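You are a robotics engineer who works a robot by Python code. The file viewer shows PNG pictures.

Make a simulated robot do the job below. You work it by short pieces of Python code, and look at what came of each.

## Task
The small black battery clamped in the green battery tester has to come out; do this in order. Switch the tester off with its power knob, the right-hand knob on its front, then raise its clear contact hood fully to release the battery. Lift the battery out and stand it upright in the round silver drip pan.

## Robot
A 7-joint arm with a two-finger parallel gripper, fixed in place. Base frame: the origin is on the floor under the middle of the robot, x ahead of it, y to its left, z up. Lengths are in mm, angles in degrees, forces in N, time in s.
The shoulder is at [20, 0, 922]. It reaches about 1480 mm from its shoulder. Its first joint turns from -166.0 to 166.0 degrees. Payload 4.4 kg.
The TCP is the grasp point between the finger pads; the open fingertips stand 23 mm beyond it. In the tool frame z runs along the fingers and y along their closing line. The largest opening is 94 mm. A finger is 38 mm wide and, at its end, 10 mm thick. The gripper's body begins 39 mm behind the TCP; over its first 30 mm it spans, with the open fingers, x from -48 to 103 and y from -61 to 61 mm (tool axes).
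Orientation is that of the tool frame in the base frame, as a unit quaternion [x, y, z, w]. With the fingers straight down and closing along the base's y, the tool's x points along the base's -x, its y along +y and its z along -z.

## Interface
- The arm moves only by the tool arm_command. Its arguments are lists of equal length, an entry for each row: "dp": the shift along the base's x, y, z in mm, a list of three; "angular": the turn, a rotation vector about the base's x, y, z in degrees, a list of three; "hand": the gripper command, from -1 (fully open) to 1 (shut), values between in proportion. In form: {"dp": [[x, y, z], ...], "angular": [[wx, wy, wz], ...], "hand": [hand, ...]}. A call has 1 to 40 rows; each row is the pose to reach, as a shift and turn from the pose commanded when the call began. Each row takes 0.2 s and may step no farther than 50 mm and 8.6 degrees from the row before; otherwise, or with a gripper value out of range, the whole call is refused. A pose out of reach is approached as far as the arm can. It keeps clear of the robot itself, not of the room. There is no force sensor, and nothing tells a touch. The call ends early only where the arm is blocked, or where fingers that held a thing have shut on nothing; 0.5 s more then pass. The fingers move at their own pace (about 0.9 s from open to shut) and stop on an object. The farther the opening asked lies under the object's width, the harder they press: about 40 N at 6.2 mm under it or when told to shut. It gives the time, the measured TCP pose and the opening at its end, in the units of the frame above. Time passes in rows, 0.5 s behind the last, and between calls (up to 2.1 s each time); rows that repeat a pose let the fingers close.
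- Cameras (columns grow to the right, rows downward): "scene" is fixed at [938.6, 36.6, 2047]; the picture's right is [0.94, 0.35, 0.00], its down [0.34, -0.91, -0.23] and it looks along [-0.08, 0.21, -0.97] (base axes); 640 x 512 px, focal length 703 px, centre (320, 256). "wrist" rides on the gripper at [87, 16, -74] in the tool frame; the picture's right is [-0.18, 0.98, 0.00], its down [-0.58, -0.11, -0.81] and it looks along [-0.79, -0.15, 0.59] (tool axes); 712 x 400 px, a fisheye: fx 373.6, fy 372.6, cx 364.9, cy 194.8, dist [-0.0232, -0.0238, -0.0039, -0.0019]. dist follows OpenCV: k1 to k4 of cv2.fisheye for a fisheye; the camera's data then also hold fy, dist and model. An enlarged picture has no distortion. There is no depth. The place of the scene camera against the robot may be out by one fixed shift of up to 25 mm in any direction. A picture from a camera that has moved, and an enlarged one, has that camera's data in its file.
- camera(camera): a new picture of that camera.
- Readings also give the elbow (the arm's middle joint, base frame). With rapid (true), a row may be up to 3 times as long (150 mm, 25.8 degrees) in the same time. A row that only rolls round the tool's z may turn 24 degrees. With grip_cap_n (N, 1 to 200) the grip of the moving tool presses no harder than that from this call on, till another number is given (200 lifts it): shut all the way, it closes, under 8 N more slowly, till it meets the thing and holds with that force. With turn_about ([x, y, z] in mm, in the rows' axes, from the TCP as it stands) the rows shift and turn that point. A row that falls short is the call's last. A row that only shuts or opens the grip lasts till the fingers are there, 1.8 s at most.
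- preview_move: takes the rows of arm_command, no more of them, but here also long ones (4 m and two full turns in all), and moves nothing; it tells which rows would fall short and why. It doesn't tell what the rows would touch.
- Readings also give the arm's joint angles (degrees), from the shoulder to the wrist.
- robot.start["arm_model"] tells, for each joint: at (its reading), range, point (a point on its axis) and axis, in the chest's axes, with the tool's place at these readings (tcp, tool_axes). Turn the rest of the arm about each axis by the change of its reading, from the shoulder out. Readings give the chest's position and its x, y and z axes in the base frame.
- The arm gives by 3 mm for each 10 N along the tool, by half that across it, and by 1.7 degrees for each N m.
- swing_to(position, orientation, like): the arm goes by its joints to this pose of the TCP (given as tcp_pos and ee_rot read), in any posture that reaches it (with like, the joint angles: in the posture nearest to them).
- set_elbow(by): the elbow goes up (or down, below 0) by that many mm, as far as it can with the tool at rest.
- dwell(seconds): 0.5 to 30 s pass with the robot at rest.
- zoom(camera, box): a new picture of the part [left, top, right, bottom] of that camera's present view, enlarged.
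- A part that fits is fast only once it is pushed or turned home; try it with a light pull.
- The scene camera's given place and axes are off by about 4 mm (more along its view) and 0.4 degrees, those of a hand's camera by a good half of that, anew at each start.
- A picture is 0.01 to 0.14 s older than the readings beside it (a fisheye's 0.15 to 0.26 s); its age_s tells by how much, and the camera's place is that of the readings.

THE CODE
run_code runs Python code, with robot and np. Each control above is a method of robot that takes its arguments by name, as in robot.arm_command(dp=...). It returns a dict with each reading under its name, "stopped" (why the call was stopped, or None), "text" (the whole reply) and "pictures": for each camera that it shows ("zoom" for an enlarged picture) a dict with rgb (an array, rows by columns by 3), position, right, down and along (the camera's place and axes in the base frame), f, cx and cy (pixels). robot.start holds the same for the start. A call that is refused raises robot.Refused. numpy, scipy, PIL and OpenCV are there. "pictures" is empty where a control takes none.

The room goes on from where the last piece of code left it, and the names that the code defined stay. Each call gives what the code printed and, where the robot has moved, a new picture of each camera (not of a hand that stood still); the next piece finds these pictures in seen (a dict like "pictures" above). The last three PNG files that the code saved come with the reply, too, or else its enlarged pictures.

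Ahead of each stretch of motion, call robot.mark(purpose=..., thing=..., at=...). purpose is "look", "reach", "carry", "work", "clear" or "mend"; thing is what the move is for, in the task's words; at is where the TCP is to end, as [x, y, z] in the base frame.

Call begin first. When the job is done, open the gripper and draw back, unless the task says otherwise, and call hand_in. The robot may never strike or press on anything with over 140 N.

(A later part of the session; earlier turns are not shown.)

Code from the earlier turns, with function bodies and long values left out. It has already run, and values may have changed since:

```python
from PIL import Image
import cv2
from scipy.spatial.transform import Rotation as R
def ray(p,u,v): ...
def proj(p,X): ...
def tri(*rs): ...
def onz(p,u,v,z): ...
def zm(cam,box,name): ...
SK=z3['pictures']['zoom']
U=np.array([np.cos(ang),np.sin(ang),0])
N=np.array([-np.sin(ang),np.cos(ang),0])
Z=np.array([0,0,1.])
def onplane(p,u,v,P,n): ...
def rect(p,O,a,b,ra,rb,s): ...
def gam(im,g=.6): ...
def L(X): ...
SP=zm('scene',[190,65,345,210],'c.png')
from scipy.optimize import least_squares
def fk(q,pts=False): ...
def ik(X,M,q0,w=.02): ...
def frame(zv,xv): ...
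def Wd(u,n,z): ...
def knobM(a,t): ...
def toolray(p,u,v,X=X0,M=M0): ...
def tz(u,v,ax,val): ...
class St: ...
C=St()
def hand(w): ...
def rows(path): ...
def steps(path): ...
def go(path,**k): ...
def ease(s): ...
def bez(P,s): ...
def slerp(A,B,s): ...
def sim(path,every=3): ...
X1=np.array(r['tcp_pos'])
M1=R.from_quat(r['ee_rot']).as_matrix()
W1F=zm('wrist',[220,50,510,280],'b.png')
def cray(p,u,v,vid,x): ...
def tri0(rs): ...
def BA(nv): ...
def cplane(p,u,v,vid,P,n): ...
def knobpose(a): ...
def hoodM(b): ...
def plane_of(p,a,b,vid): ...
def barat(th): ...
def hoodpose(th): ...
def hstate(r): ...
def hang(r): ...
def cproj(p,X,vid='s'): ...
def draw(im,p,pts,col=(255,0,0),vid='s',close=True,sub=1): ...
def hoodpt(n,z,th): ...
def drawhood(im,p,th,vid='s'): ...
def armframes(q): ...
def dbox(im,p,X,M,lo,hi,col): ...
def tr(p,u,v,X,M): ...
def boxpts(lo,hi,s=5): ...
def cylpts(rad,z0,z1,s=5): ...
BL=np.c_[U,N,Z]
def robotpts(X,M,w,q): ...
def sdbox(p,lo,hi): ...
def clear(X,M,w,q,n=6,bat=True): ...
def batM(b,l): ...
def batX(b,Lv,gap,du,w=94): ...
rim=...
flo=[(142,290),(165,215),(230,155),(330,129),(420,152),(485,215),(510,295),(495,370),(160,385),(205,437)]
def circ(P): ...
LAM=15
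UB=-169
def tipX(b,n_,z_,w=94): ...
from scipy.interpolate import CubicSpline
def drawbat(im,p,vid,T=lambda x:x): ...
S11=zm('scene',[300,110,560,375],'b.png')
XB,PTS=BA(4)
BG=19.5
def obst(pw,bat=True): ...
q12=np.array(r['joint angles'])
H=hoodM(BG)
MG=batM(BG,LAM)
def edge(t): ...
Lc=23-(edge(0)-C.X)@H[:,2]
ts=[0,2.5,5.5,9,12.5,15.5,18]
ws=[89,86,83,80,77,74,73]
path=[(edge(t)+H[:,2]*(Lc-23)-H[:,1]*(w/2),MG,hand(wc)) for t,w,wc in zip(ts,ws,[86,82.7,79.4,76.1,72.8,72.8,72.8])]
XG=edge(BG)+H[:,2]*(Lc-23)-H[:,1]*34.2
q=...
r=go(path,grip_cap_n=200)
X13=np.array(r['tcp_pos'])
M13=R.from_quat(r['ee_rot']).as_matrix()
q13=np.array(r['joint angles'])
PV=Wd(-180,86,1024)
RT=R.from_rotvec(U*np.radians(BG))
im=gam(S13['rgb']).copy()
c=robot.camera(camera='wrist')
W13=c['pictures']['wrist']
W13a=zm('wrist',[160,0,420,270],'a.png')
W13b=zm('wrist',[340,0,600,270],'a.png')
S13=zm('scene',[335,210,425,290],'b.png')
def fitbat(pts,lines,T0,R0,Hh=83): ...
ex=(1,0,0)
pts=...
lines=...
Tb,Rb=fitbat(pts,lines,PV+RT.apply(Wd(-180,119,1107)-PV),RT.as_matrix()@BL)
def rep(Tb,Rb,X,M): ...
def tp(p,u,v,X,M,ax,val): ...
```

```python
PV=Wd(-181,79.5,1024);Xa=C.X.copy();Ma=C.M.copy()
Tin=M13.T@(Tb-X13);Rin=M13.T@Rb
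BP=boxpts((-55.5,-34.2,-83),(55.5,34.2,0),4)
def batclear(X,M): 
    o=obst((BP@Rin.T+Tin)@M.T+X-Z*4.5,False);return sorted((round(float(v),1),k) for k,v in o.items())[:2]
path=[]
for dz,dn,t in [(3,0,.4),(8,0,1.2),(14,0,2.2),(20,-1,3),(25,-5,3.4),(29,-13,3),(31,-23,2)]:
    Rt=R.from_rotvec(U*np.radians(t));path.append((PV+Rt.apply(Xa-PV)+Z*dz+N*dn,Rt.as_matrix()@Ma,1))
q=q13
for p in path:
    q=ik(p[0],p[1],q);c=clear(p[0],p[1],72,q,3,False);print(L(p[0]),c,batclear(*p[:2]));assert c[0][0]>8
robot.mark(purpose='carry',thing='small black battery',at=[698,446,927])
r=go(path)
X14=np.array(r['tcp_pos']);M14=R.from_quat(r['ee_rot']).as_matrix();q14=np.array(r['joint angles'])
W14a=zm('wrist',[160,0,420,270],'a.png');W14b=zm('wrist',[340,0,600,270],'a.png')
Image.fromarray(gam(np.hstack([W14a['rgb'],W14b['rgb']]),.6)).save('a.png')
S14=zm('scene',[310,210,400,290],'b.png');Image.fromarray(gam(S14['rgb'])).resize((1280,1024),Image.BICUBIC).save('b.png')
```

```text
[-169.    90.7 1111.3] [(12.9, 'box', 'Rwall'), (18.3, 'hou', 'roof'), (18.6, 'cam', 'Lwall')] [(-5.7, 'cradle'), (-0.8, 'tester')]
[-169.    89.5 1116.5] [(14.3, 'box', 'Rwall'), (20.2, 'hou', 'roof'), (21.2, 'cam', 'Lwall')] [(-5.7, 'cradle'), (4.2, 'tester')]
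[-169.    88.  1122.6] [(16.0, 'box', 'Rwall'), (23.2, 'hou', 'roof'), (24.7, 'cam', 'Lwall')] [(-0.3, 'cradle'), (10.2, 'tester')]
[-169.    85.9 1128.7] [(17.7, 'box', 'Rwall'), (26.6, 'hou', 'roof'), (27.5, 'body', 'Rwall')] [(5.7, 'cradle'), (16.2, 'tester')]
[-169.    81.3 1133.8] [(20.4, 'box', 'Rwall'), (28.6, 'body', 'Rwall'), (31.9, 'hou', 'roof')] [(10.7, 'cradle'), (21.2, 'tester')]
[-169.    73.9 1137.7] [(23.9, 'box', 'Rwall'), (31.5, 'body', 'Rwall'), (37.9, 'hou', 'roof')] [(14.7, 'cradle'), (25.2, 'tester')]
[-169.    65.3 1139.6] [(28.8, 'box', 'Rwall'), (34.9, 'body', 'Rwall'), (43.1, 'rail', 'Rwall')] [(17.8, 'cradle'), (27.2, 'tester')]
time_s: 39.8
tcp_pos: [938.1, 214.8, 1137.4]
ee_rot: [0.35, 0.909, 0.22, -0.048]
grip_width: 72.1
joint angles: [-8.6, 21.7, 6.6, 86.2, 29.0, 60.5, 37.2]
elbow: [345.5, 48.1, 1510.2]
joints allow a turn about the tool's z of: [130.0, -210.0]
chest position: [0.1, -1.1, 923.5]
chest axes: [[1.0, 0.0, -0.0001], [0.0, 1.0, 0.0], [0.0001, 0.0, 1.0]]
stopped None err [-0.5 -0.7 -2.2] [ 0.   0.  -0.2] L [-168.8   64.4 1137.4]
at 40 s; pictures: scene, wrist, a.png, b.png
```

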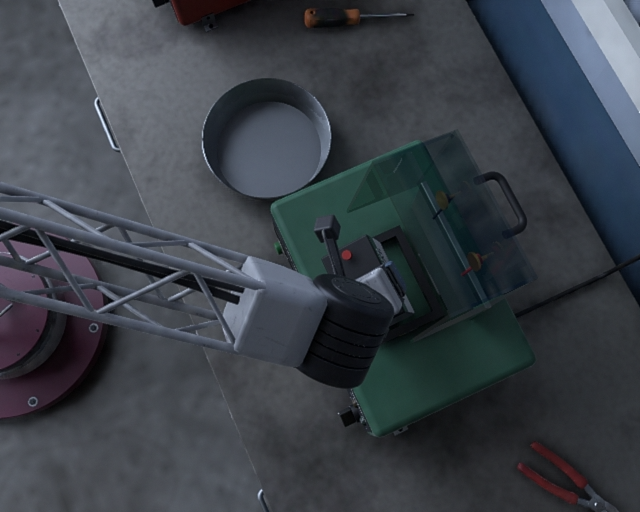

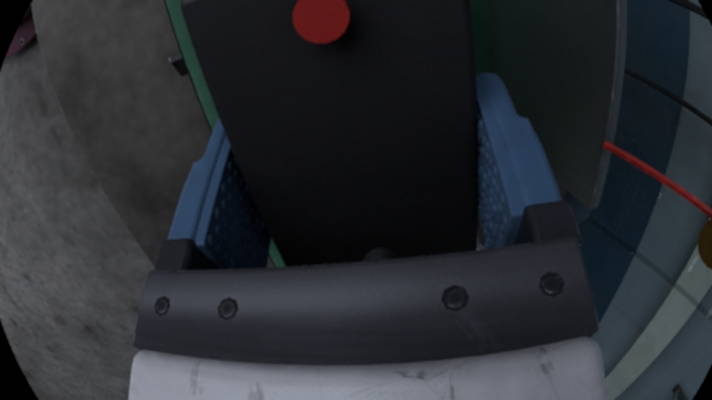

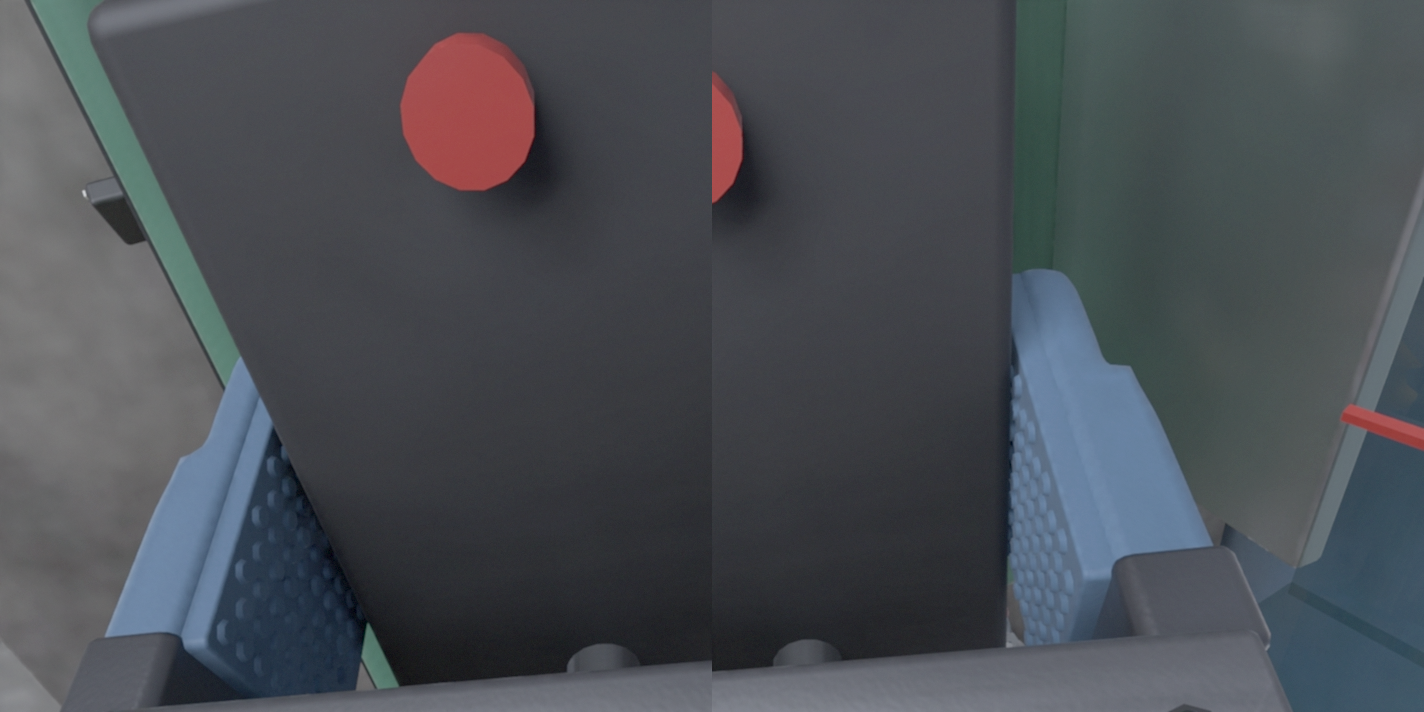

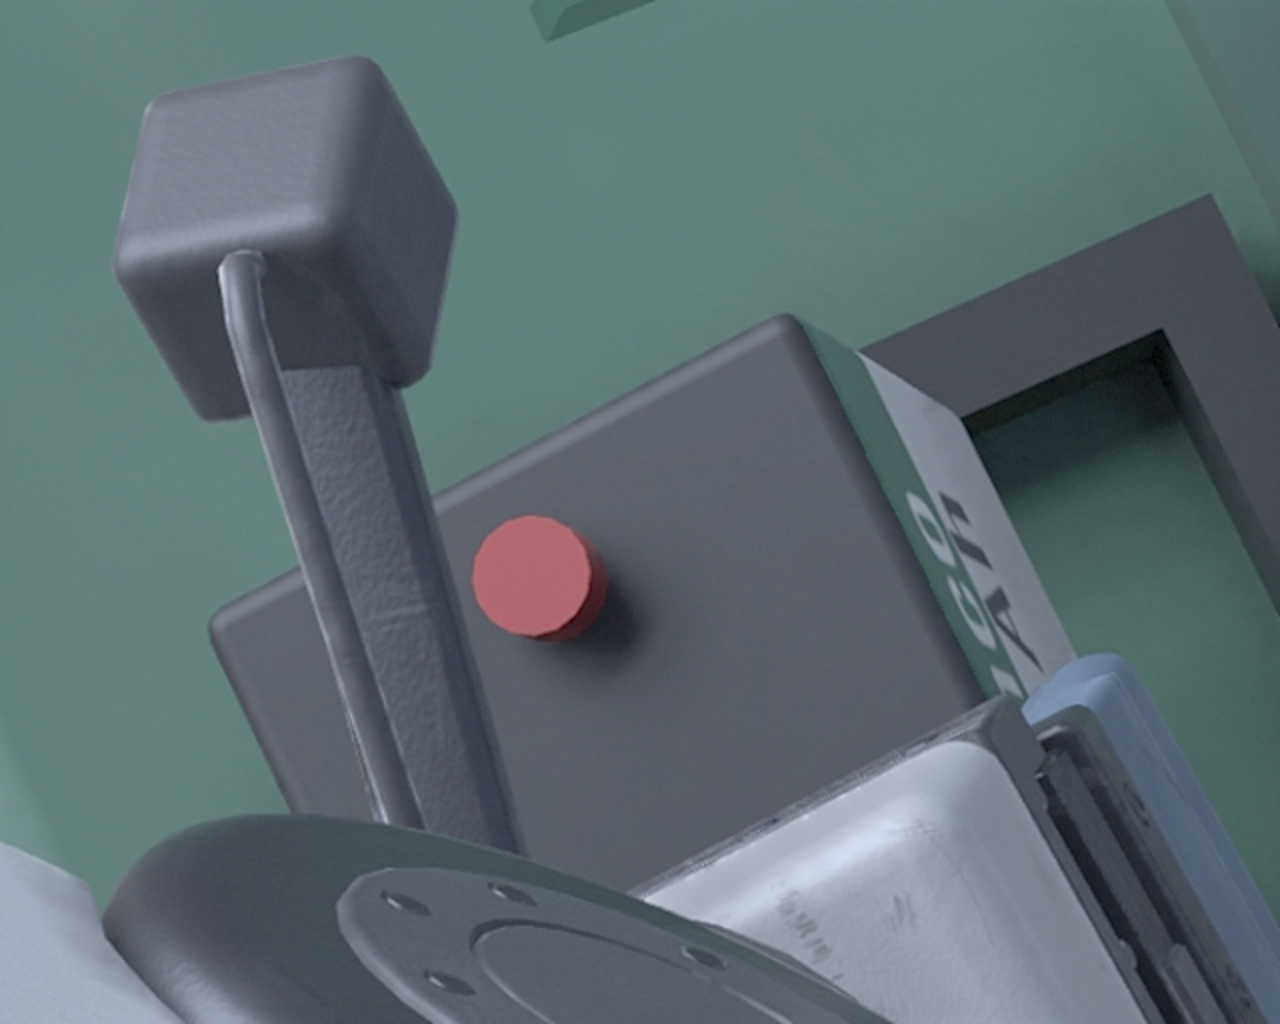

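```python
pts=[(W14a,468,112,None,(-41.8,0,9)),(S14,266,288,'s',(-41.8,0,9)),(S14,104,309,'s',(-55,-33.7,-1)),(S14,395,156,'s',(-55,33.7,-1)),(W14a,89,14,None,(-55,-33.7,-1))]
lines=[(W14a,*q,None,(0,-34,-1),ex) for q in[(128,115),(241,358),(398,683)]]+[(W14b,*q,None,(0,34,-1),ex) for q in[(305,10),(301,265),(294,640)]]+[(S14,*q,'s',(0,34.2,-82),ex) for q in[(481,208),(539,326)]]
Tb,Rb=fitbat(pts,lines,X14+M14@Tin,M14@Rin);rep(Tb,Rb,X14,M14)
Tin=M14.T@(Tb-X14);Rin=M14.T@Rb
PAN=np.array([689.6,454.1,853.])
MU=BL@Rin.T
XE=PAN+Z*83-MU@Tin;XH=XE+Z*28
print(XE,L(XE))
Xa=C.X.copy();Ma=C.M.copy();ue,ne,_=L(XE)
key=np.array([Xa,Wd(-185,28,1145),Wd(-250,8,1148),Wd(-350,12,1148),Wd(-445,36,1132),Wd(ue+6,ne-4,1065),XH+Z*35,XH])
d=np.r_[0,np.cumsum(np.linalg.norm(np.diff(key,axis=0),axis=1))];cs=CubicSpline(d,key,bc_type='natural')
n=21;path=[]
for i in range(1,n+1):
    s=ease(i/n)*d[-1];t=np.clip((s-20)/(d[-1]-100),0,1)
    path.append((cs(s),slerp(Ma,MU,ease(t)),1))
print(steps(path));q=q14;ok=True
for p in path:
    q=ik(p[0],p[1],q);c=clear(p[0],p[1],72,q,2,False);b=batclear(*p[:2]);print(L(p[0]),c,b);ok&=c[0][0]>15 and b[0][0]>12
pv=robot.preview_move(**rows(path))['text'];print(pv)
assert ok and 'every row' in pv
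robot.mark(purpose='carry',thing='small black battery',at=XE.tolist())
r=go(path)
X15=np.array(r['tcp_pos']);M15=R.from_quat(r['ee_rot']).as_matrix();q15=np.array(r['joint angles'])
W15=robot.camera(camera='wrist')['pictures']['wrist']
W15a=zm('wrist',[160,0,420,270],'a.png');W15b=zm('wrist',[340,0,600,270],'a.png')
Image.fromarray(gam(np.hstack([W15a['rgb'],W15b['rgb']]),.6)).save('a.png')
S15=zm('scene',[190,65,345,210],'b.png');Image.fromarray(gam(S15['rgb'])).resize((1280,1024),Image.BICUBIC).save('b.png')
im=cv2.resize(gam(W15['rgb'],.6),None,fx=2,fy=2,interpolation=cv2.INTER_CUBIC);p2=dict(W15)
for k in('f','fy','cx','cy'):p2[k]=W15[k]*2
for rr,zz in((93.5,852),(109.3,911)):
    for t in np.linspace(0,2*np.pi,90):
        c=cproj(p2,np.array([689.6+rr*np.cos(t),454.1+rr*np.sin(t),zz]),None);cv2.circle(im,(int(c[0]),int(c[1])),1,(255,0,0),-1)
Image.fromarray(im).save('c.png')
```

```text
res [ 1.   0.1  0.3 -0.8 -0.6 -0.1 -0.6  0.   0.  -0.4 -0.  -0.   0.3 -0.3
 -0.  -0.5 -0.8  0.3  0.1  0.2 -0.1  0.2  0.2]
top centre [-180.7   63.3 1144.4] rot (u,n,z) [17.9 -0.6 -0.3]
bottom corners [array([-234.9,   56.8, 1054.5]), array([-234.7,  121.5, 1075.4]), array([-124.9,   56.1, 1055.6]), array([-124.7,  120.8, 1076.5])]
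tcp in battery [11.8 -1.  -7.2] tips [array([  5.6, -35.5, -31.6]), array([  5.6,  36.3, -27.1])]
[697.28248015 445.06397127 928.79388109] [-502.    58.1  928.8]
(np.float64(32.38511165383483), np.float64(1.8539713697959779))
[-172.    54.6 1141.1] [(38.8, 'box', 'Rwall'), (42.8, 'body', 'Rwall')] [(21.1, 'cradle'), (27.6, 'tester')]
[-177.    40.7 1143.2] [(53.2, 'box', 'Rwall'), (54.1, 'body', 'Rwall')] [(27.3, 'cradle'), (29.6, 'Lwall')]
[-186.5   26.5 1145.2] [(61.4, 'f+', 'Lwall'), (70.0, 'body', 'Rwall')] [(31.6, 'Lwall'), (31.8, 'tester')]
[-203.5   15.9 1146.8] [(49.5, 'f+', 'Lwall'), (74.3, 'rail', 'Lwall')] [(33.5, 'tester'), (36.5, 'Lwall')]
[-227.9   10.  1147.7] [(35.8, 'f+', 'Lwall'), (62.0, 'rail', 'Lwall')] [(34.9, 'tester'), (40.8, 'cradle')]
[-256.5    7.6 1148.1] [(32.3, 'f+', 'Lwall'), (54.1, 'rail', 'Lwall')] [(36.3, 'tester'), (41.7, 'cradle')]
[-285.6    6.9 1148.2] [(32.6, 'f+', 'Lwall'), (50.2, 'rail', 'Lwall')] [(37.5, 'tester'), (41.5, 'cradle')]
[-315.     7.9 1148.1] [(39.7, 'f+', 'Lwall'), (47.2, 'rail', 'Lwall')] [(38.3, 'tester'), (44.2, 'cradle')]
[-345.1   11.2 1148. ] [(57.3, 'rail', 'Lwall'), (58.2, 'body', 'Lwall')] [(38.6, 'tester'), (50.1, 'Lwall')]
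[-376.5   17.2 1147.6] [(73.0, 'body', 'Lwall'), (75.6, 'box', 'Lwall')] [(38.3, 'tester'), (68.7, 'Lwall')]
[-407.8   25.  1144.7] [(90.4, 'box', 'Lwall'), (90.7, 'f-', 'tester')] [(35.5, 'tester'), (94.0, 'Lwall')]
[-436.9   33.5 1136.1] [(96.7, 'f-', 'tester'), (97.8, 'hou', 'Lwall')] [(37.9, 'tester'), (120.3, 'Lwall')]
[-461.8   41.5 1119.7] [(103.1, 'f-', 'tester'), (103.2, 'hou', 'Lwall')] [(52.4, 'tester'), (145.3, 'Lwall')]
[-481.2   48.3 1096.9] [(109.5, 'f-', 'tester'), (111.6, 'hou', 'Lwall')] [(70.4, 'tester'), (168.6, 'Lwall')]
[-493.9   53.2 1071.3] [(101.4, 'box', 'tester'), (114.5, 'f-', 'tester')] [(83.2, 'tester'), (188.8, 'Lwall')]
[-500.1   56.1 1045.6] [(89.5, 'box', 'tester'), (111.3, 'body', 'tester')] [(89.4, 'tester'), (203.4, 'cradle')]
[-502.    57.5 1021.6] [(80.5, 'box', 'tester'), (101.0, 'body', 'tester')] [(91.3, 'tester'), (205.3, 'cradle')]
[-502.1   58.1 1000.1] [(74.7, 'box', 'tester'), (91.4, 'body', 'tester')] [(91.4, 'tester'), (206.6, 'cradle')]
[-501.9   58.2  981.9] [(69.7, 'box', 'tester'), (81.6, 'body', 'tester')] [(91.2, 'tester'), (209.2, 'cradle')]
[-501.9   58.2  967.3] [(66.3, 'box', 'tester'), (76.1, 'body', 'tester')] [(91.3, 'tester'), (212.5, 'cradle')]
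[-502.    58.1  956.8] [(65.6, 'box', 'tester'), (70.1, 'hou', 'tester')] [(91.3, 'tester'), (215.5, 'cradle')]
every row is in reach
time_s: 44.4
tcp_pos: [698.2, 441.9, 956.2]
ee_rot: [0.375, 0.916, 0.084, -0.113]
grip_width: 70.5
joint angles: [-29.7, 16.3, 15.4, 100.6, 21.2, 50.2, 60.1]
elbow: [293.0, 154.7, 1509.0]
joints allow a turn about the tool's z of: [110.0, -230.0]
chest position: [0.1, -1.1, 923.5]
chest axes: [[1.0, 0.0, -0.0001], [0.0, 1.0, -0.0001], [0.0001, 0.0001, 1.0]]
stopped None err [ 0.9 -3.2 -0.6] [ 0.3 -0.2 -0.2] L [-499.1   56.5  956.2]
at 44 s; pictures: scene, wrist, a.png, b.png, c.png
```

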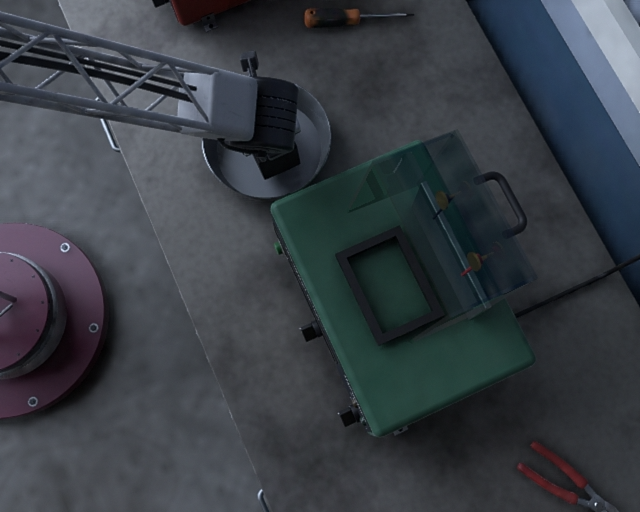

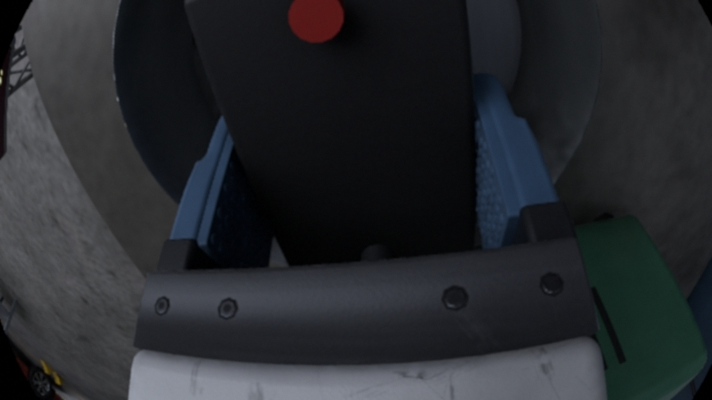

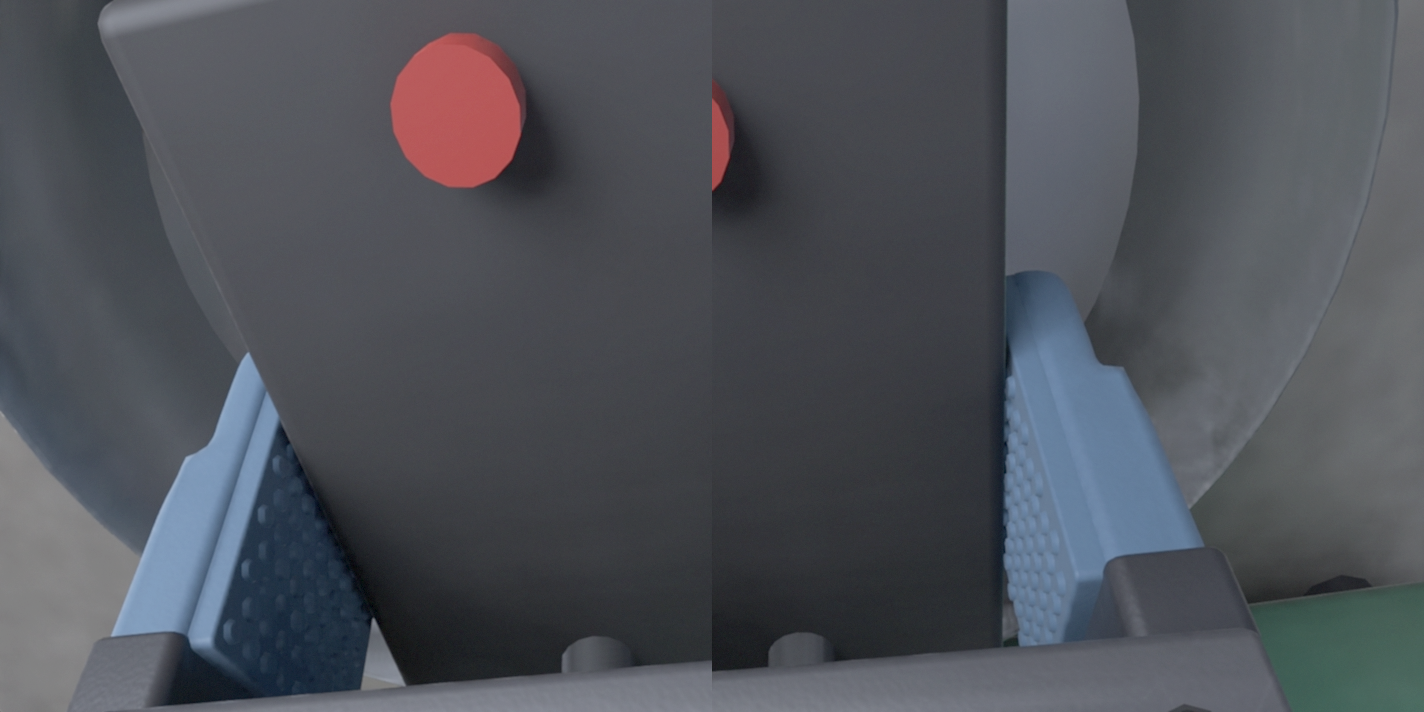

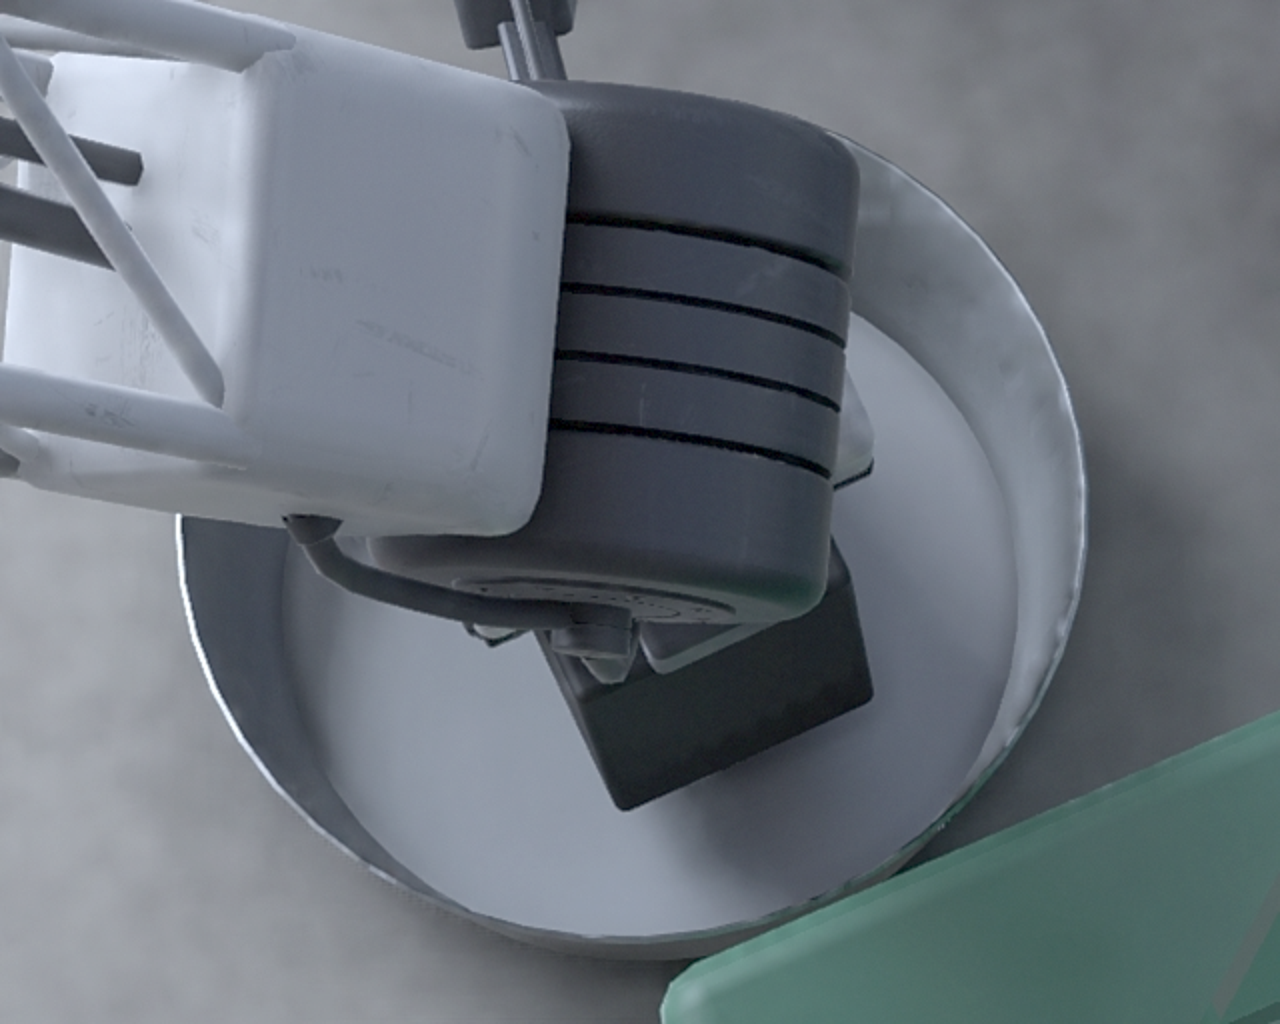

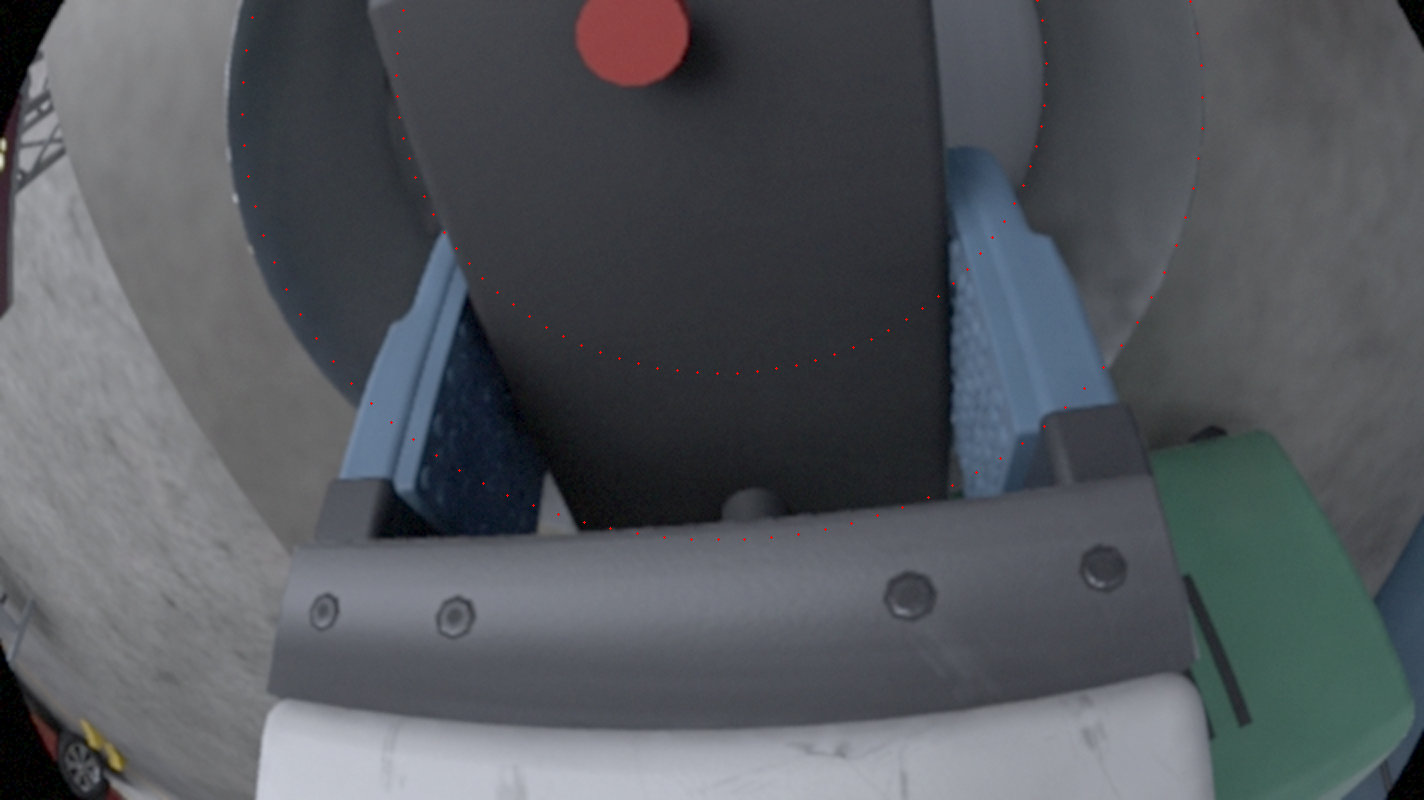

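```python
pts=[(W15a,456,115,None,(-41.8,0,9)),(W15a,98,14,None,(-55,-33.7,-1)),(S15,289,352,'s',(55,-33.7,-1)),(S15,425,289,'s',(55,33.7,-1)),(S15,312,406,'s',(55,-33.7,-82)),(S15,437,350,'s',(55,33.7,-82))]
lines=[(W15a,*q,None,(0,-34,-1),ex) for q in[(143,130),(248,352),(406,683)]]+[(W15b,*q,None,(0,34,-1),ex) for q in[(296,10),(294,265),(290,640)]]
Tb,Rb=fitbat(pts,lines,X15+M15@Tin,M15@Rin);rep(Tb,Rb,X15,M15)
T2,R2=fitbat(pts[:2],lines,X15+M15@Tin,M15@Rin);rep(T2,R2,X15,M15)
for zz in(846,850,854,858):
    c=circ([cplane(SP,*q,'s',[0,0,zz],Z) for q in flo]);print(zz,c,[np.linalg.norm(cplane(p,*q,None,[0,0,zz],Z)[:2]-c[0]).round(1) for p,q in [(W15a,(144,140)),(W15a,(166,235)),(W15a,(228,352)),(W15b,(415,5)),(W15b,(427,105)),(W15b,(415,215)),(W15b,(378,315))]])
for zz in(907,911,915):
    c=circ([cplane(SP,*q,'s',[0,0,zz],Z) for q in rim]);print(zz,c,[np.linalg.norm(cplane(p,*q,None,[0,0,zz],Z)[:2]-c[0]).round(1) for p,q in [(W15,(113.5,60)),(W15a,(2,412)),(W15a,(135,552)),(W15b,(685,5)),(W15b,(655,200)),(W15b,(595,345)),(W15b,(490,500))]])
```

```text
res [ 1.6  0.8 -0.1  1.1  1.7 -0.9 -1.9 -1.9 -0.2 -0.8 -2.4 -0.7 -0.4 -1.5
 -0.4 -1.  -1.5 -0.4 -1.5 -1.2  0.   0.8  0.6 -0.5]
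top centre [-512.3   56.1  962.7] rot (u,n,z) [ 3.3 -0.6  0.1]
bottom corners [array([-566.3,   26.7,  877.3]), array([-566.5,   94.6,  881.2]), array([-456.3,   27. ,  878.6]), array([-456.5,   94.8,  882.4])]
tcp in battery [13.2  0.1 -6.7] tips [array([  6.4, -35.6, -29.2]), array([  7. ,  36.4, -28.3])]
res [ 0.1  0.2 -0.   0.3 -0.6  0.1 -0.5 -0.4  0.2  0.1  0.1 -0.1]
top centre [-513.4   56.2  963. ] rot (u,n,z) [ 2.2  0.3 -0. ]
bottom corners [array([-568.8,   25.5,  879. ]), array([-568.8,   93.5,  881.7]), array([-458.8,   25.4,  878.5]), array([-458.8,   93.4,  881.1])]
tcp in battery [14.3  0.1 -6.7] tips [array([  8.1, -35.2, -30. ]), array([  8.3,  36.7, -27.8])]
846 (array([688.1, 456.1]), np.float64(93.9), np.float64(0.39)) [np.float64(99.4), np.float64(101.1), np.float64(102.7), np.float64(93.0), np.float64(94.1), np.float64(95.7), np.float64(97.6)]
850 (array([688.9, 454.7]), np.float64(93.6), np.float64(0.38)) [np.float64(97.7), np.float64(98.7), np.float64(99.5), np.float64(92.5), np.float64(93.0), np.float64(93.9), np.float64(95.0)]
854 (array([689.7, 453.3]), np.float64(93.3), np.float64(0.38)) [np.float64(96.0), np.float64(96.5), np.float64(96.5), np.float64(92.1), np.float64(92.1), np.float64(92.2), np.float64(92.5)]
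858 (array([690.6, 451.9]), np.float64(93.0), np.float64(0.38)) [np.float64(94.6), np.float64(94.4), np.float64(93.5), np.float64(91.7), np.float64(91.1), np.float64(90.5), np.float64(90.0)]
907 (array([688.4, 455.1]), np.float64(109.6), np.float64(0.91)) [np.float64(116.3), np.float64(118.5), np.float64(119.6), np.float64(111.8), np.float64(112.6), np.float64(113.3), np.float64(116.3)]
911 (array([689.3, 453.6]), np.float64(109.2), np.float64(0.9)) [np.float64(113.6), np.float64(114.4), np.float64(114.5), np.float64(110.1), np.float64(110.1), np.float64(109.9), np.float64(111.8)]
915 (array([690.2, 452.1]), np.float64(108.8), np.float64(0.9)) [np.float64(111.0), np.float64(110.5), np.float64(109.5), np.float64(108.5), np.float64(107.7), np.float64(106.7), np.float64(107.4)]
at 44 s; pictures: none, as the robot has not moved
```

```python
PV=Tb+Rb@np.array([0,0,-83]);Xa=C.X.copy();Ma=C.M.copy();path=[]
for dz,t in [(4,.25),(10,.55),(16,.85),(21,1),(24.5,1),(27,1)]:
    Rt=R.from_rotvec(U*np.radians(-2.8*t));path.append((PV+Rt.apply(Xa-PV)-Z*dz-N*1.5*t,Rt.as_matrix()@Ma,1))
robot.mark(purpose='carry',thing='small black battery',at=path[-1][0].tolist())
r=go(path)
X16=np.array(r['tcp_pos']);M16=R.from_quat(r['ee_rot']).as_matrix()
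W16a=zm('wrist',[160,0,420,270],'a.png');W16b=zm('wrist',[340,0,600,270],'a.png')
Image.fromarray(gam(np.hstack([W16a['rgb'],W16b['rgb']]),.6)).save('a.png')
S16=zm('scene',[190,65,345,210],'b.png');Image.fromarray(gam(S16['rgb'])).resize((1280,1024),Image.BICUBIC).save('b.png')
```

```text
time_s: 45.8
tcp_pos: [698.9, 446.4, 936.3]
ee_rot: [0.377, 0.916, 0.062, -0.12]
grip_width: 70.1
joint angles: [-30.0, 17.9, 15.6, 99.7, 19.9, 51.3, 61.6]
elbow: [309.5, 167.5, 1499.7]
joints allow a turn about the tool's z of: [110.0, -230.0]
chest position: [0.0, -1.1, 923.5]
chest axes: [[1.0, 0.0, 0.0], [0.0, 1.0, 0.0], [0.0, 0.0, 1.0]]
stopped None err [ 0.  -0.3  6.5] [ 0.3 -0.5 -0.1] L [-501.8   60.2  936.3]
at 46 s; pictures: scene, wrist, a.png, b.png
```

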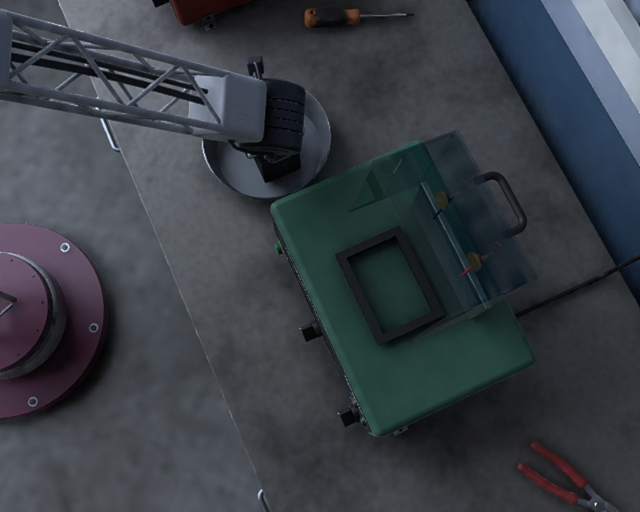

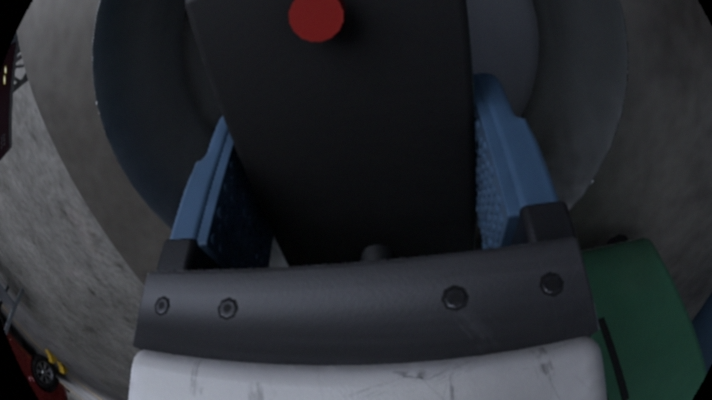

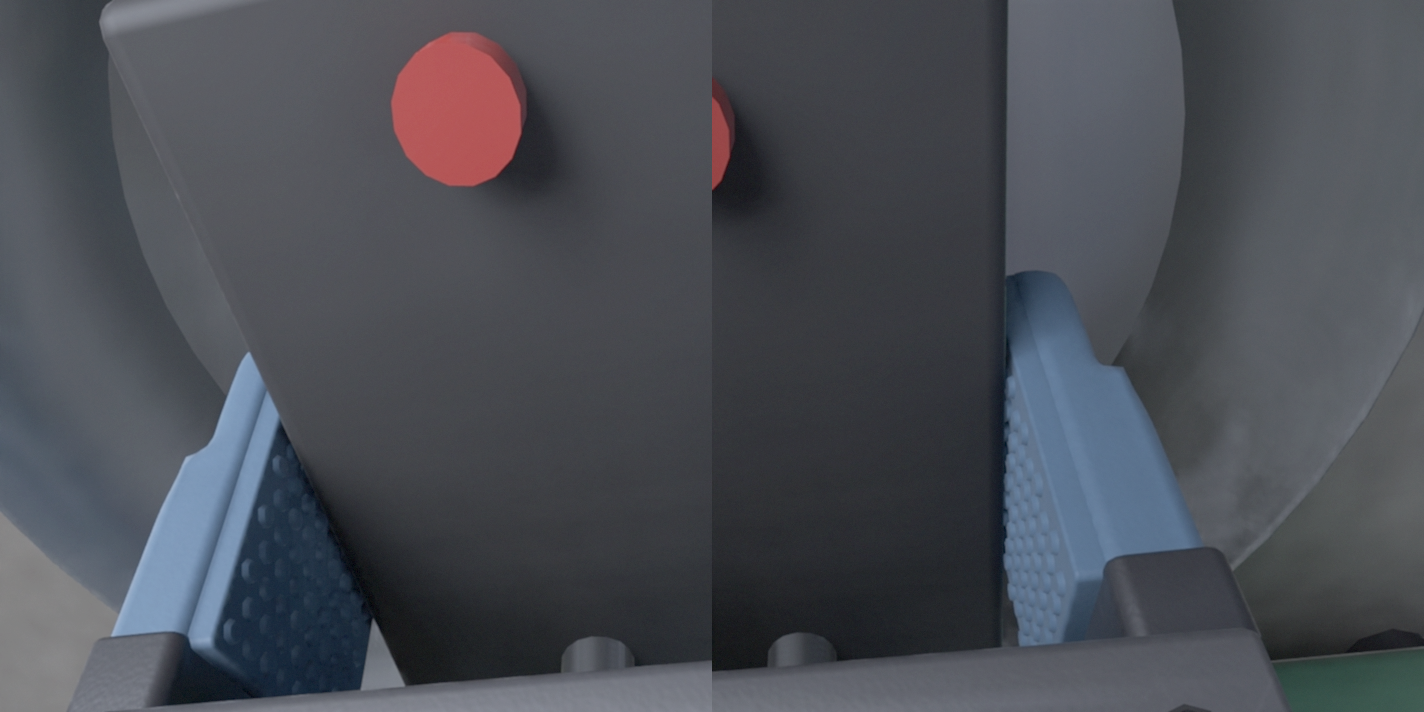

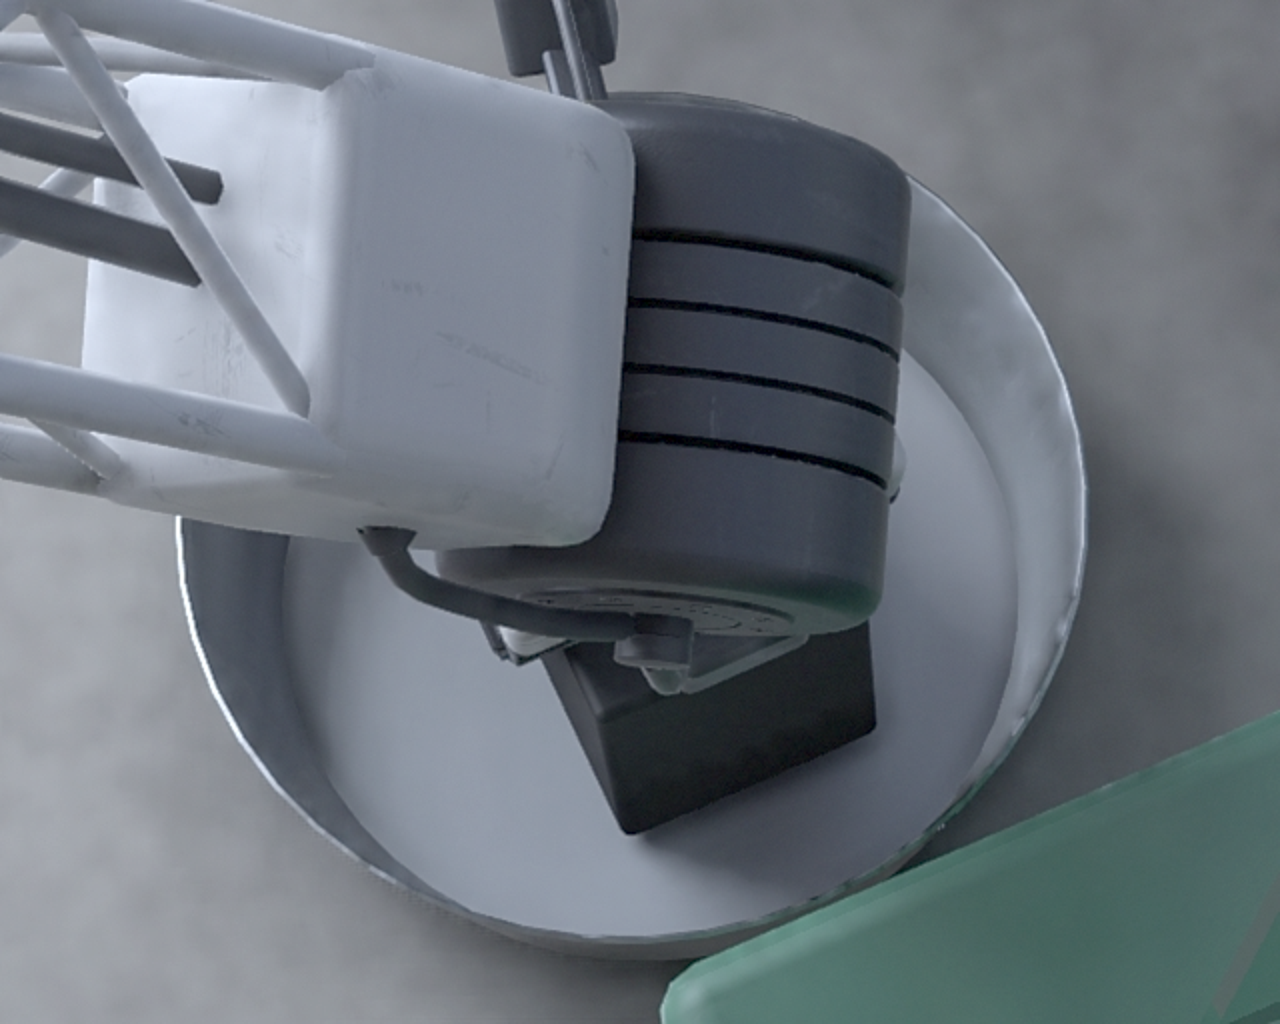

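```python
Xa=C.X+Z*5.5;Ma=C.M.copy();Xe=Xa+Z*190-N*130
path=[(Xa,Ma,1),(Xa,Ma,-1)]+[(bez([Xa,Xa+Z*110,Xa+Z*170-N*30,Xe],ease(i/9)),Ma,-1) for i in range(1,10)]
print(steps(path));q=np.array(r['joint angles'])
for p in path:
    q=ik(p[0],p[1],q);assert clear(p[0],p[1],94,q,1,False)[0][0]>30
robot.mark(purpose='clear',thing='small black battery',at=Xe.tolist())
r=go(path)
SF=zm('scene',[190,65,345,210],'a.png');Image.fromarray(gam(SF['rgb'])).save('a.png')
SG=zm('scene',[300,110,560,375],'b.png');Image.fromarray(np.hstack([gam(S11['rgb']),gam(SG['rgb'])])).save('b.png')
SI=zm('scene',[280,300,420,450],'c.png');Image.fromarray(np.hstack([SK['rgb'],SI['rgb']])).save('c.png')
```

```text
(np.float64(34.02467001096119), np.float64(0.0))
time_s: 48.8
tcp_pos: [607.7, 353.8, 1126.3]
ee_rot: [0.378, 0.915, 0.061, -0.124]
grip_width: 93.7
joint angles: [-27.2, 1.8, 11.8, 107.6, 17.1, 64.0, 63.8]
elbow: [142.5, 64.9, 1575.9]
joints allow a turn about the tool's z of: [100.0, -230.0]
chest position: [0.0, -1.1, 923.5]
chest axes: [[1.0, 0.0, 0.0], [0.0, 1.0, 0.0], [0.0, 0.0, 1.0]]
stopped None err [ 0.4 -0.6  1. ] [ 0.3 -0.  -0.2] L [-501.2  -69.7 1126.3]
at 49 s; pictures: scene, wrist, a.png, b.png, c.png
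```

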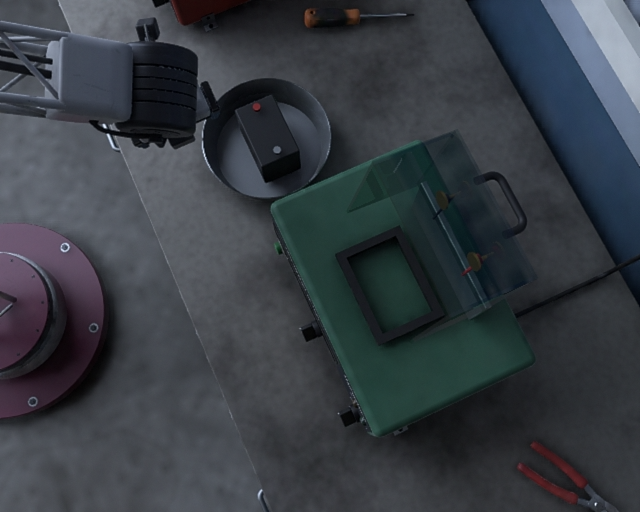

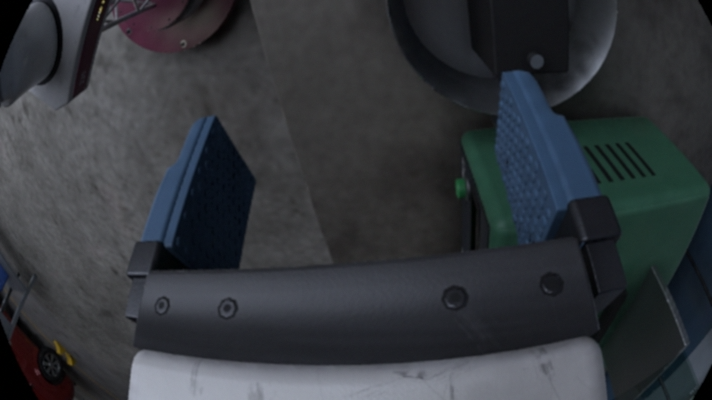

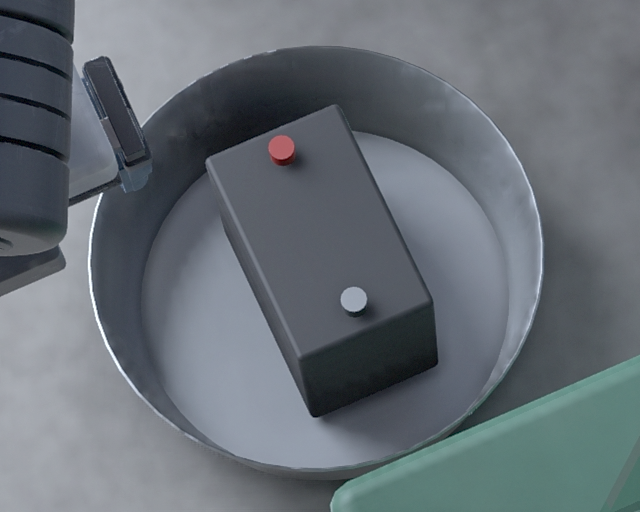

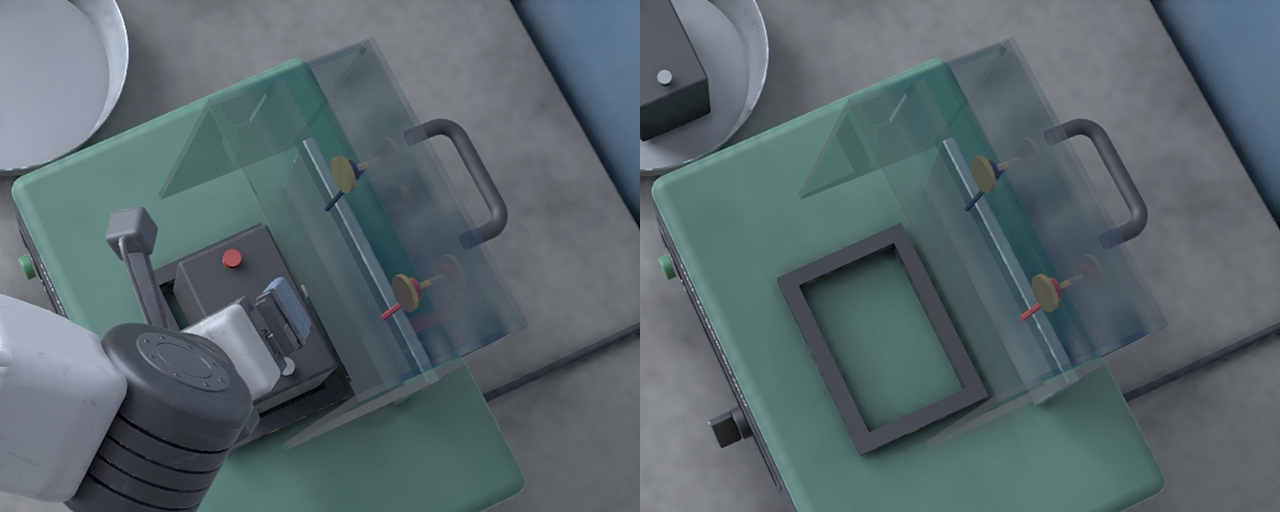

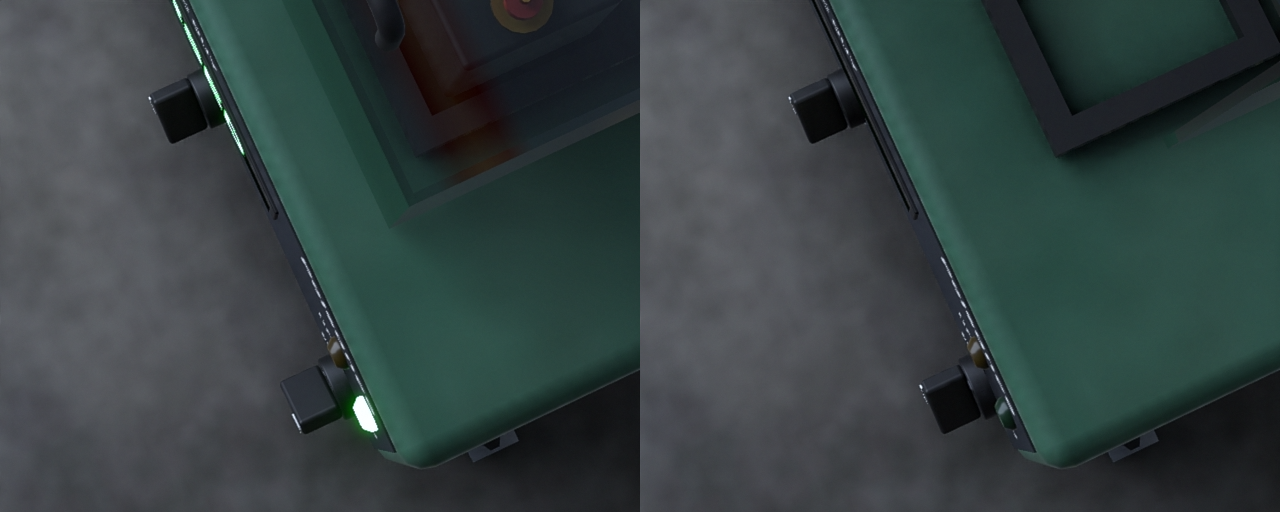

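Request:
hand_in()

```text
Handed in.
```

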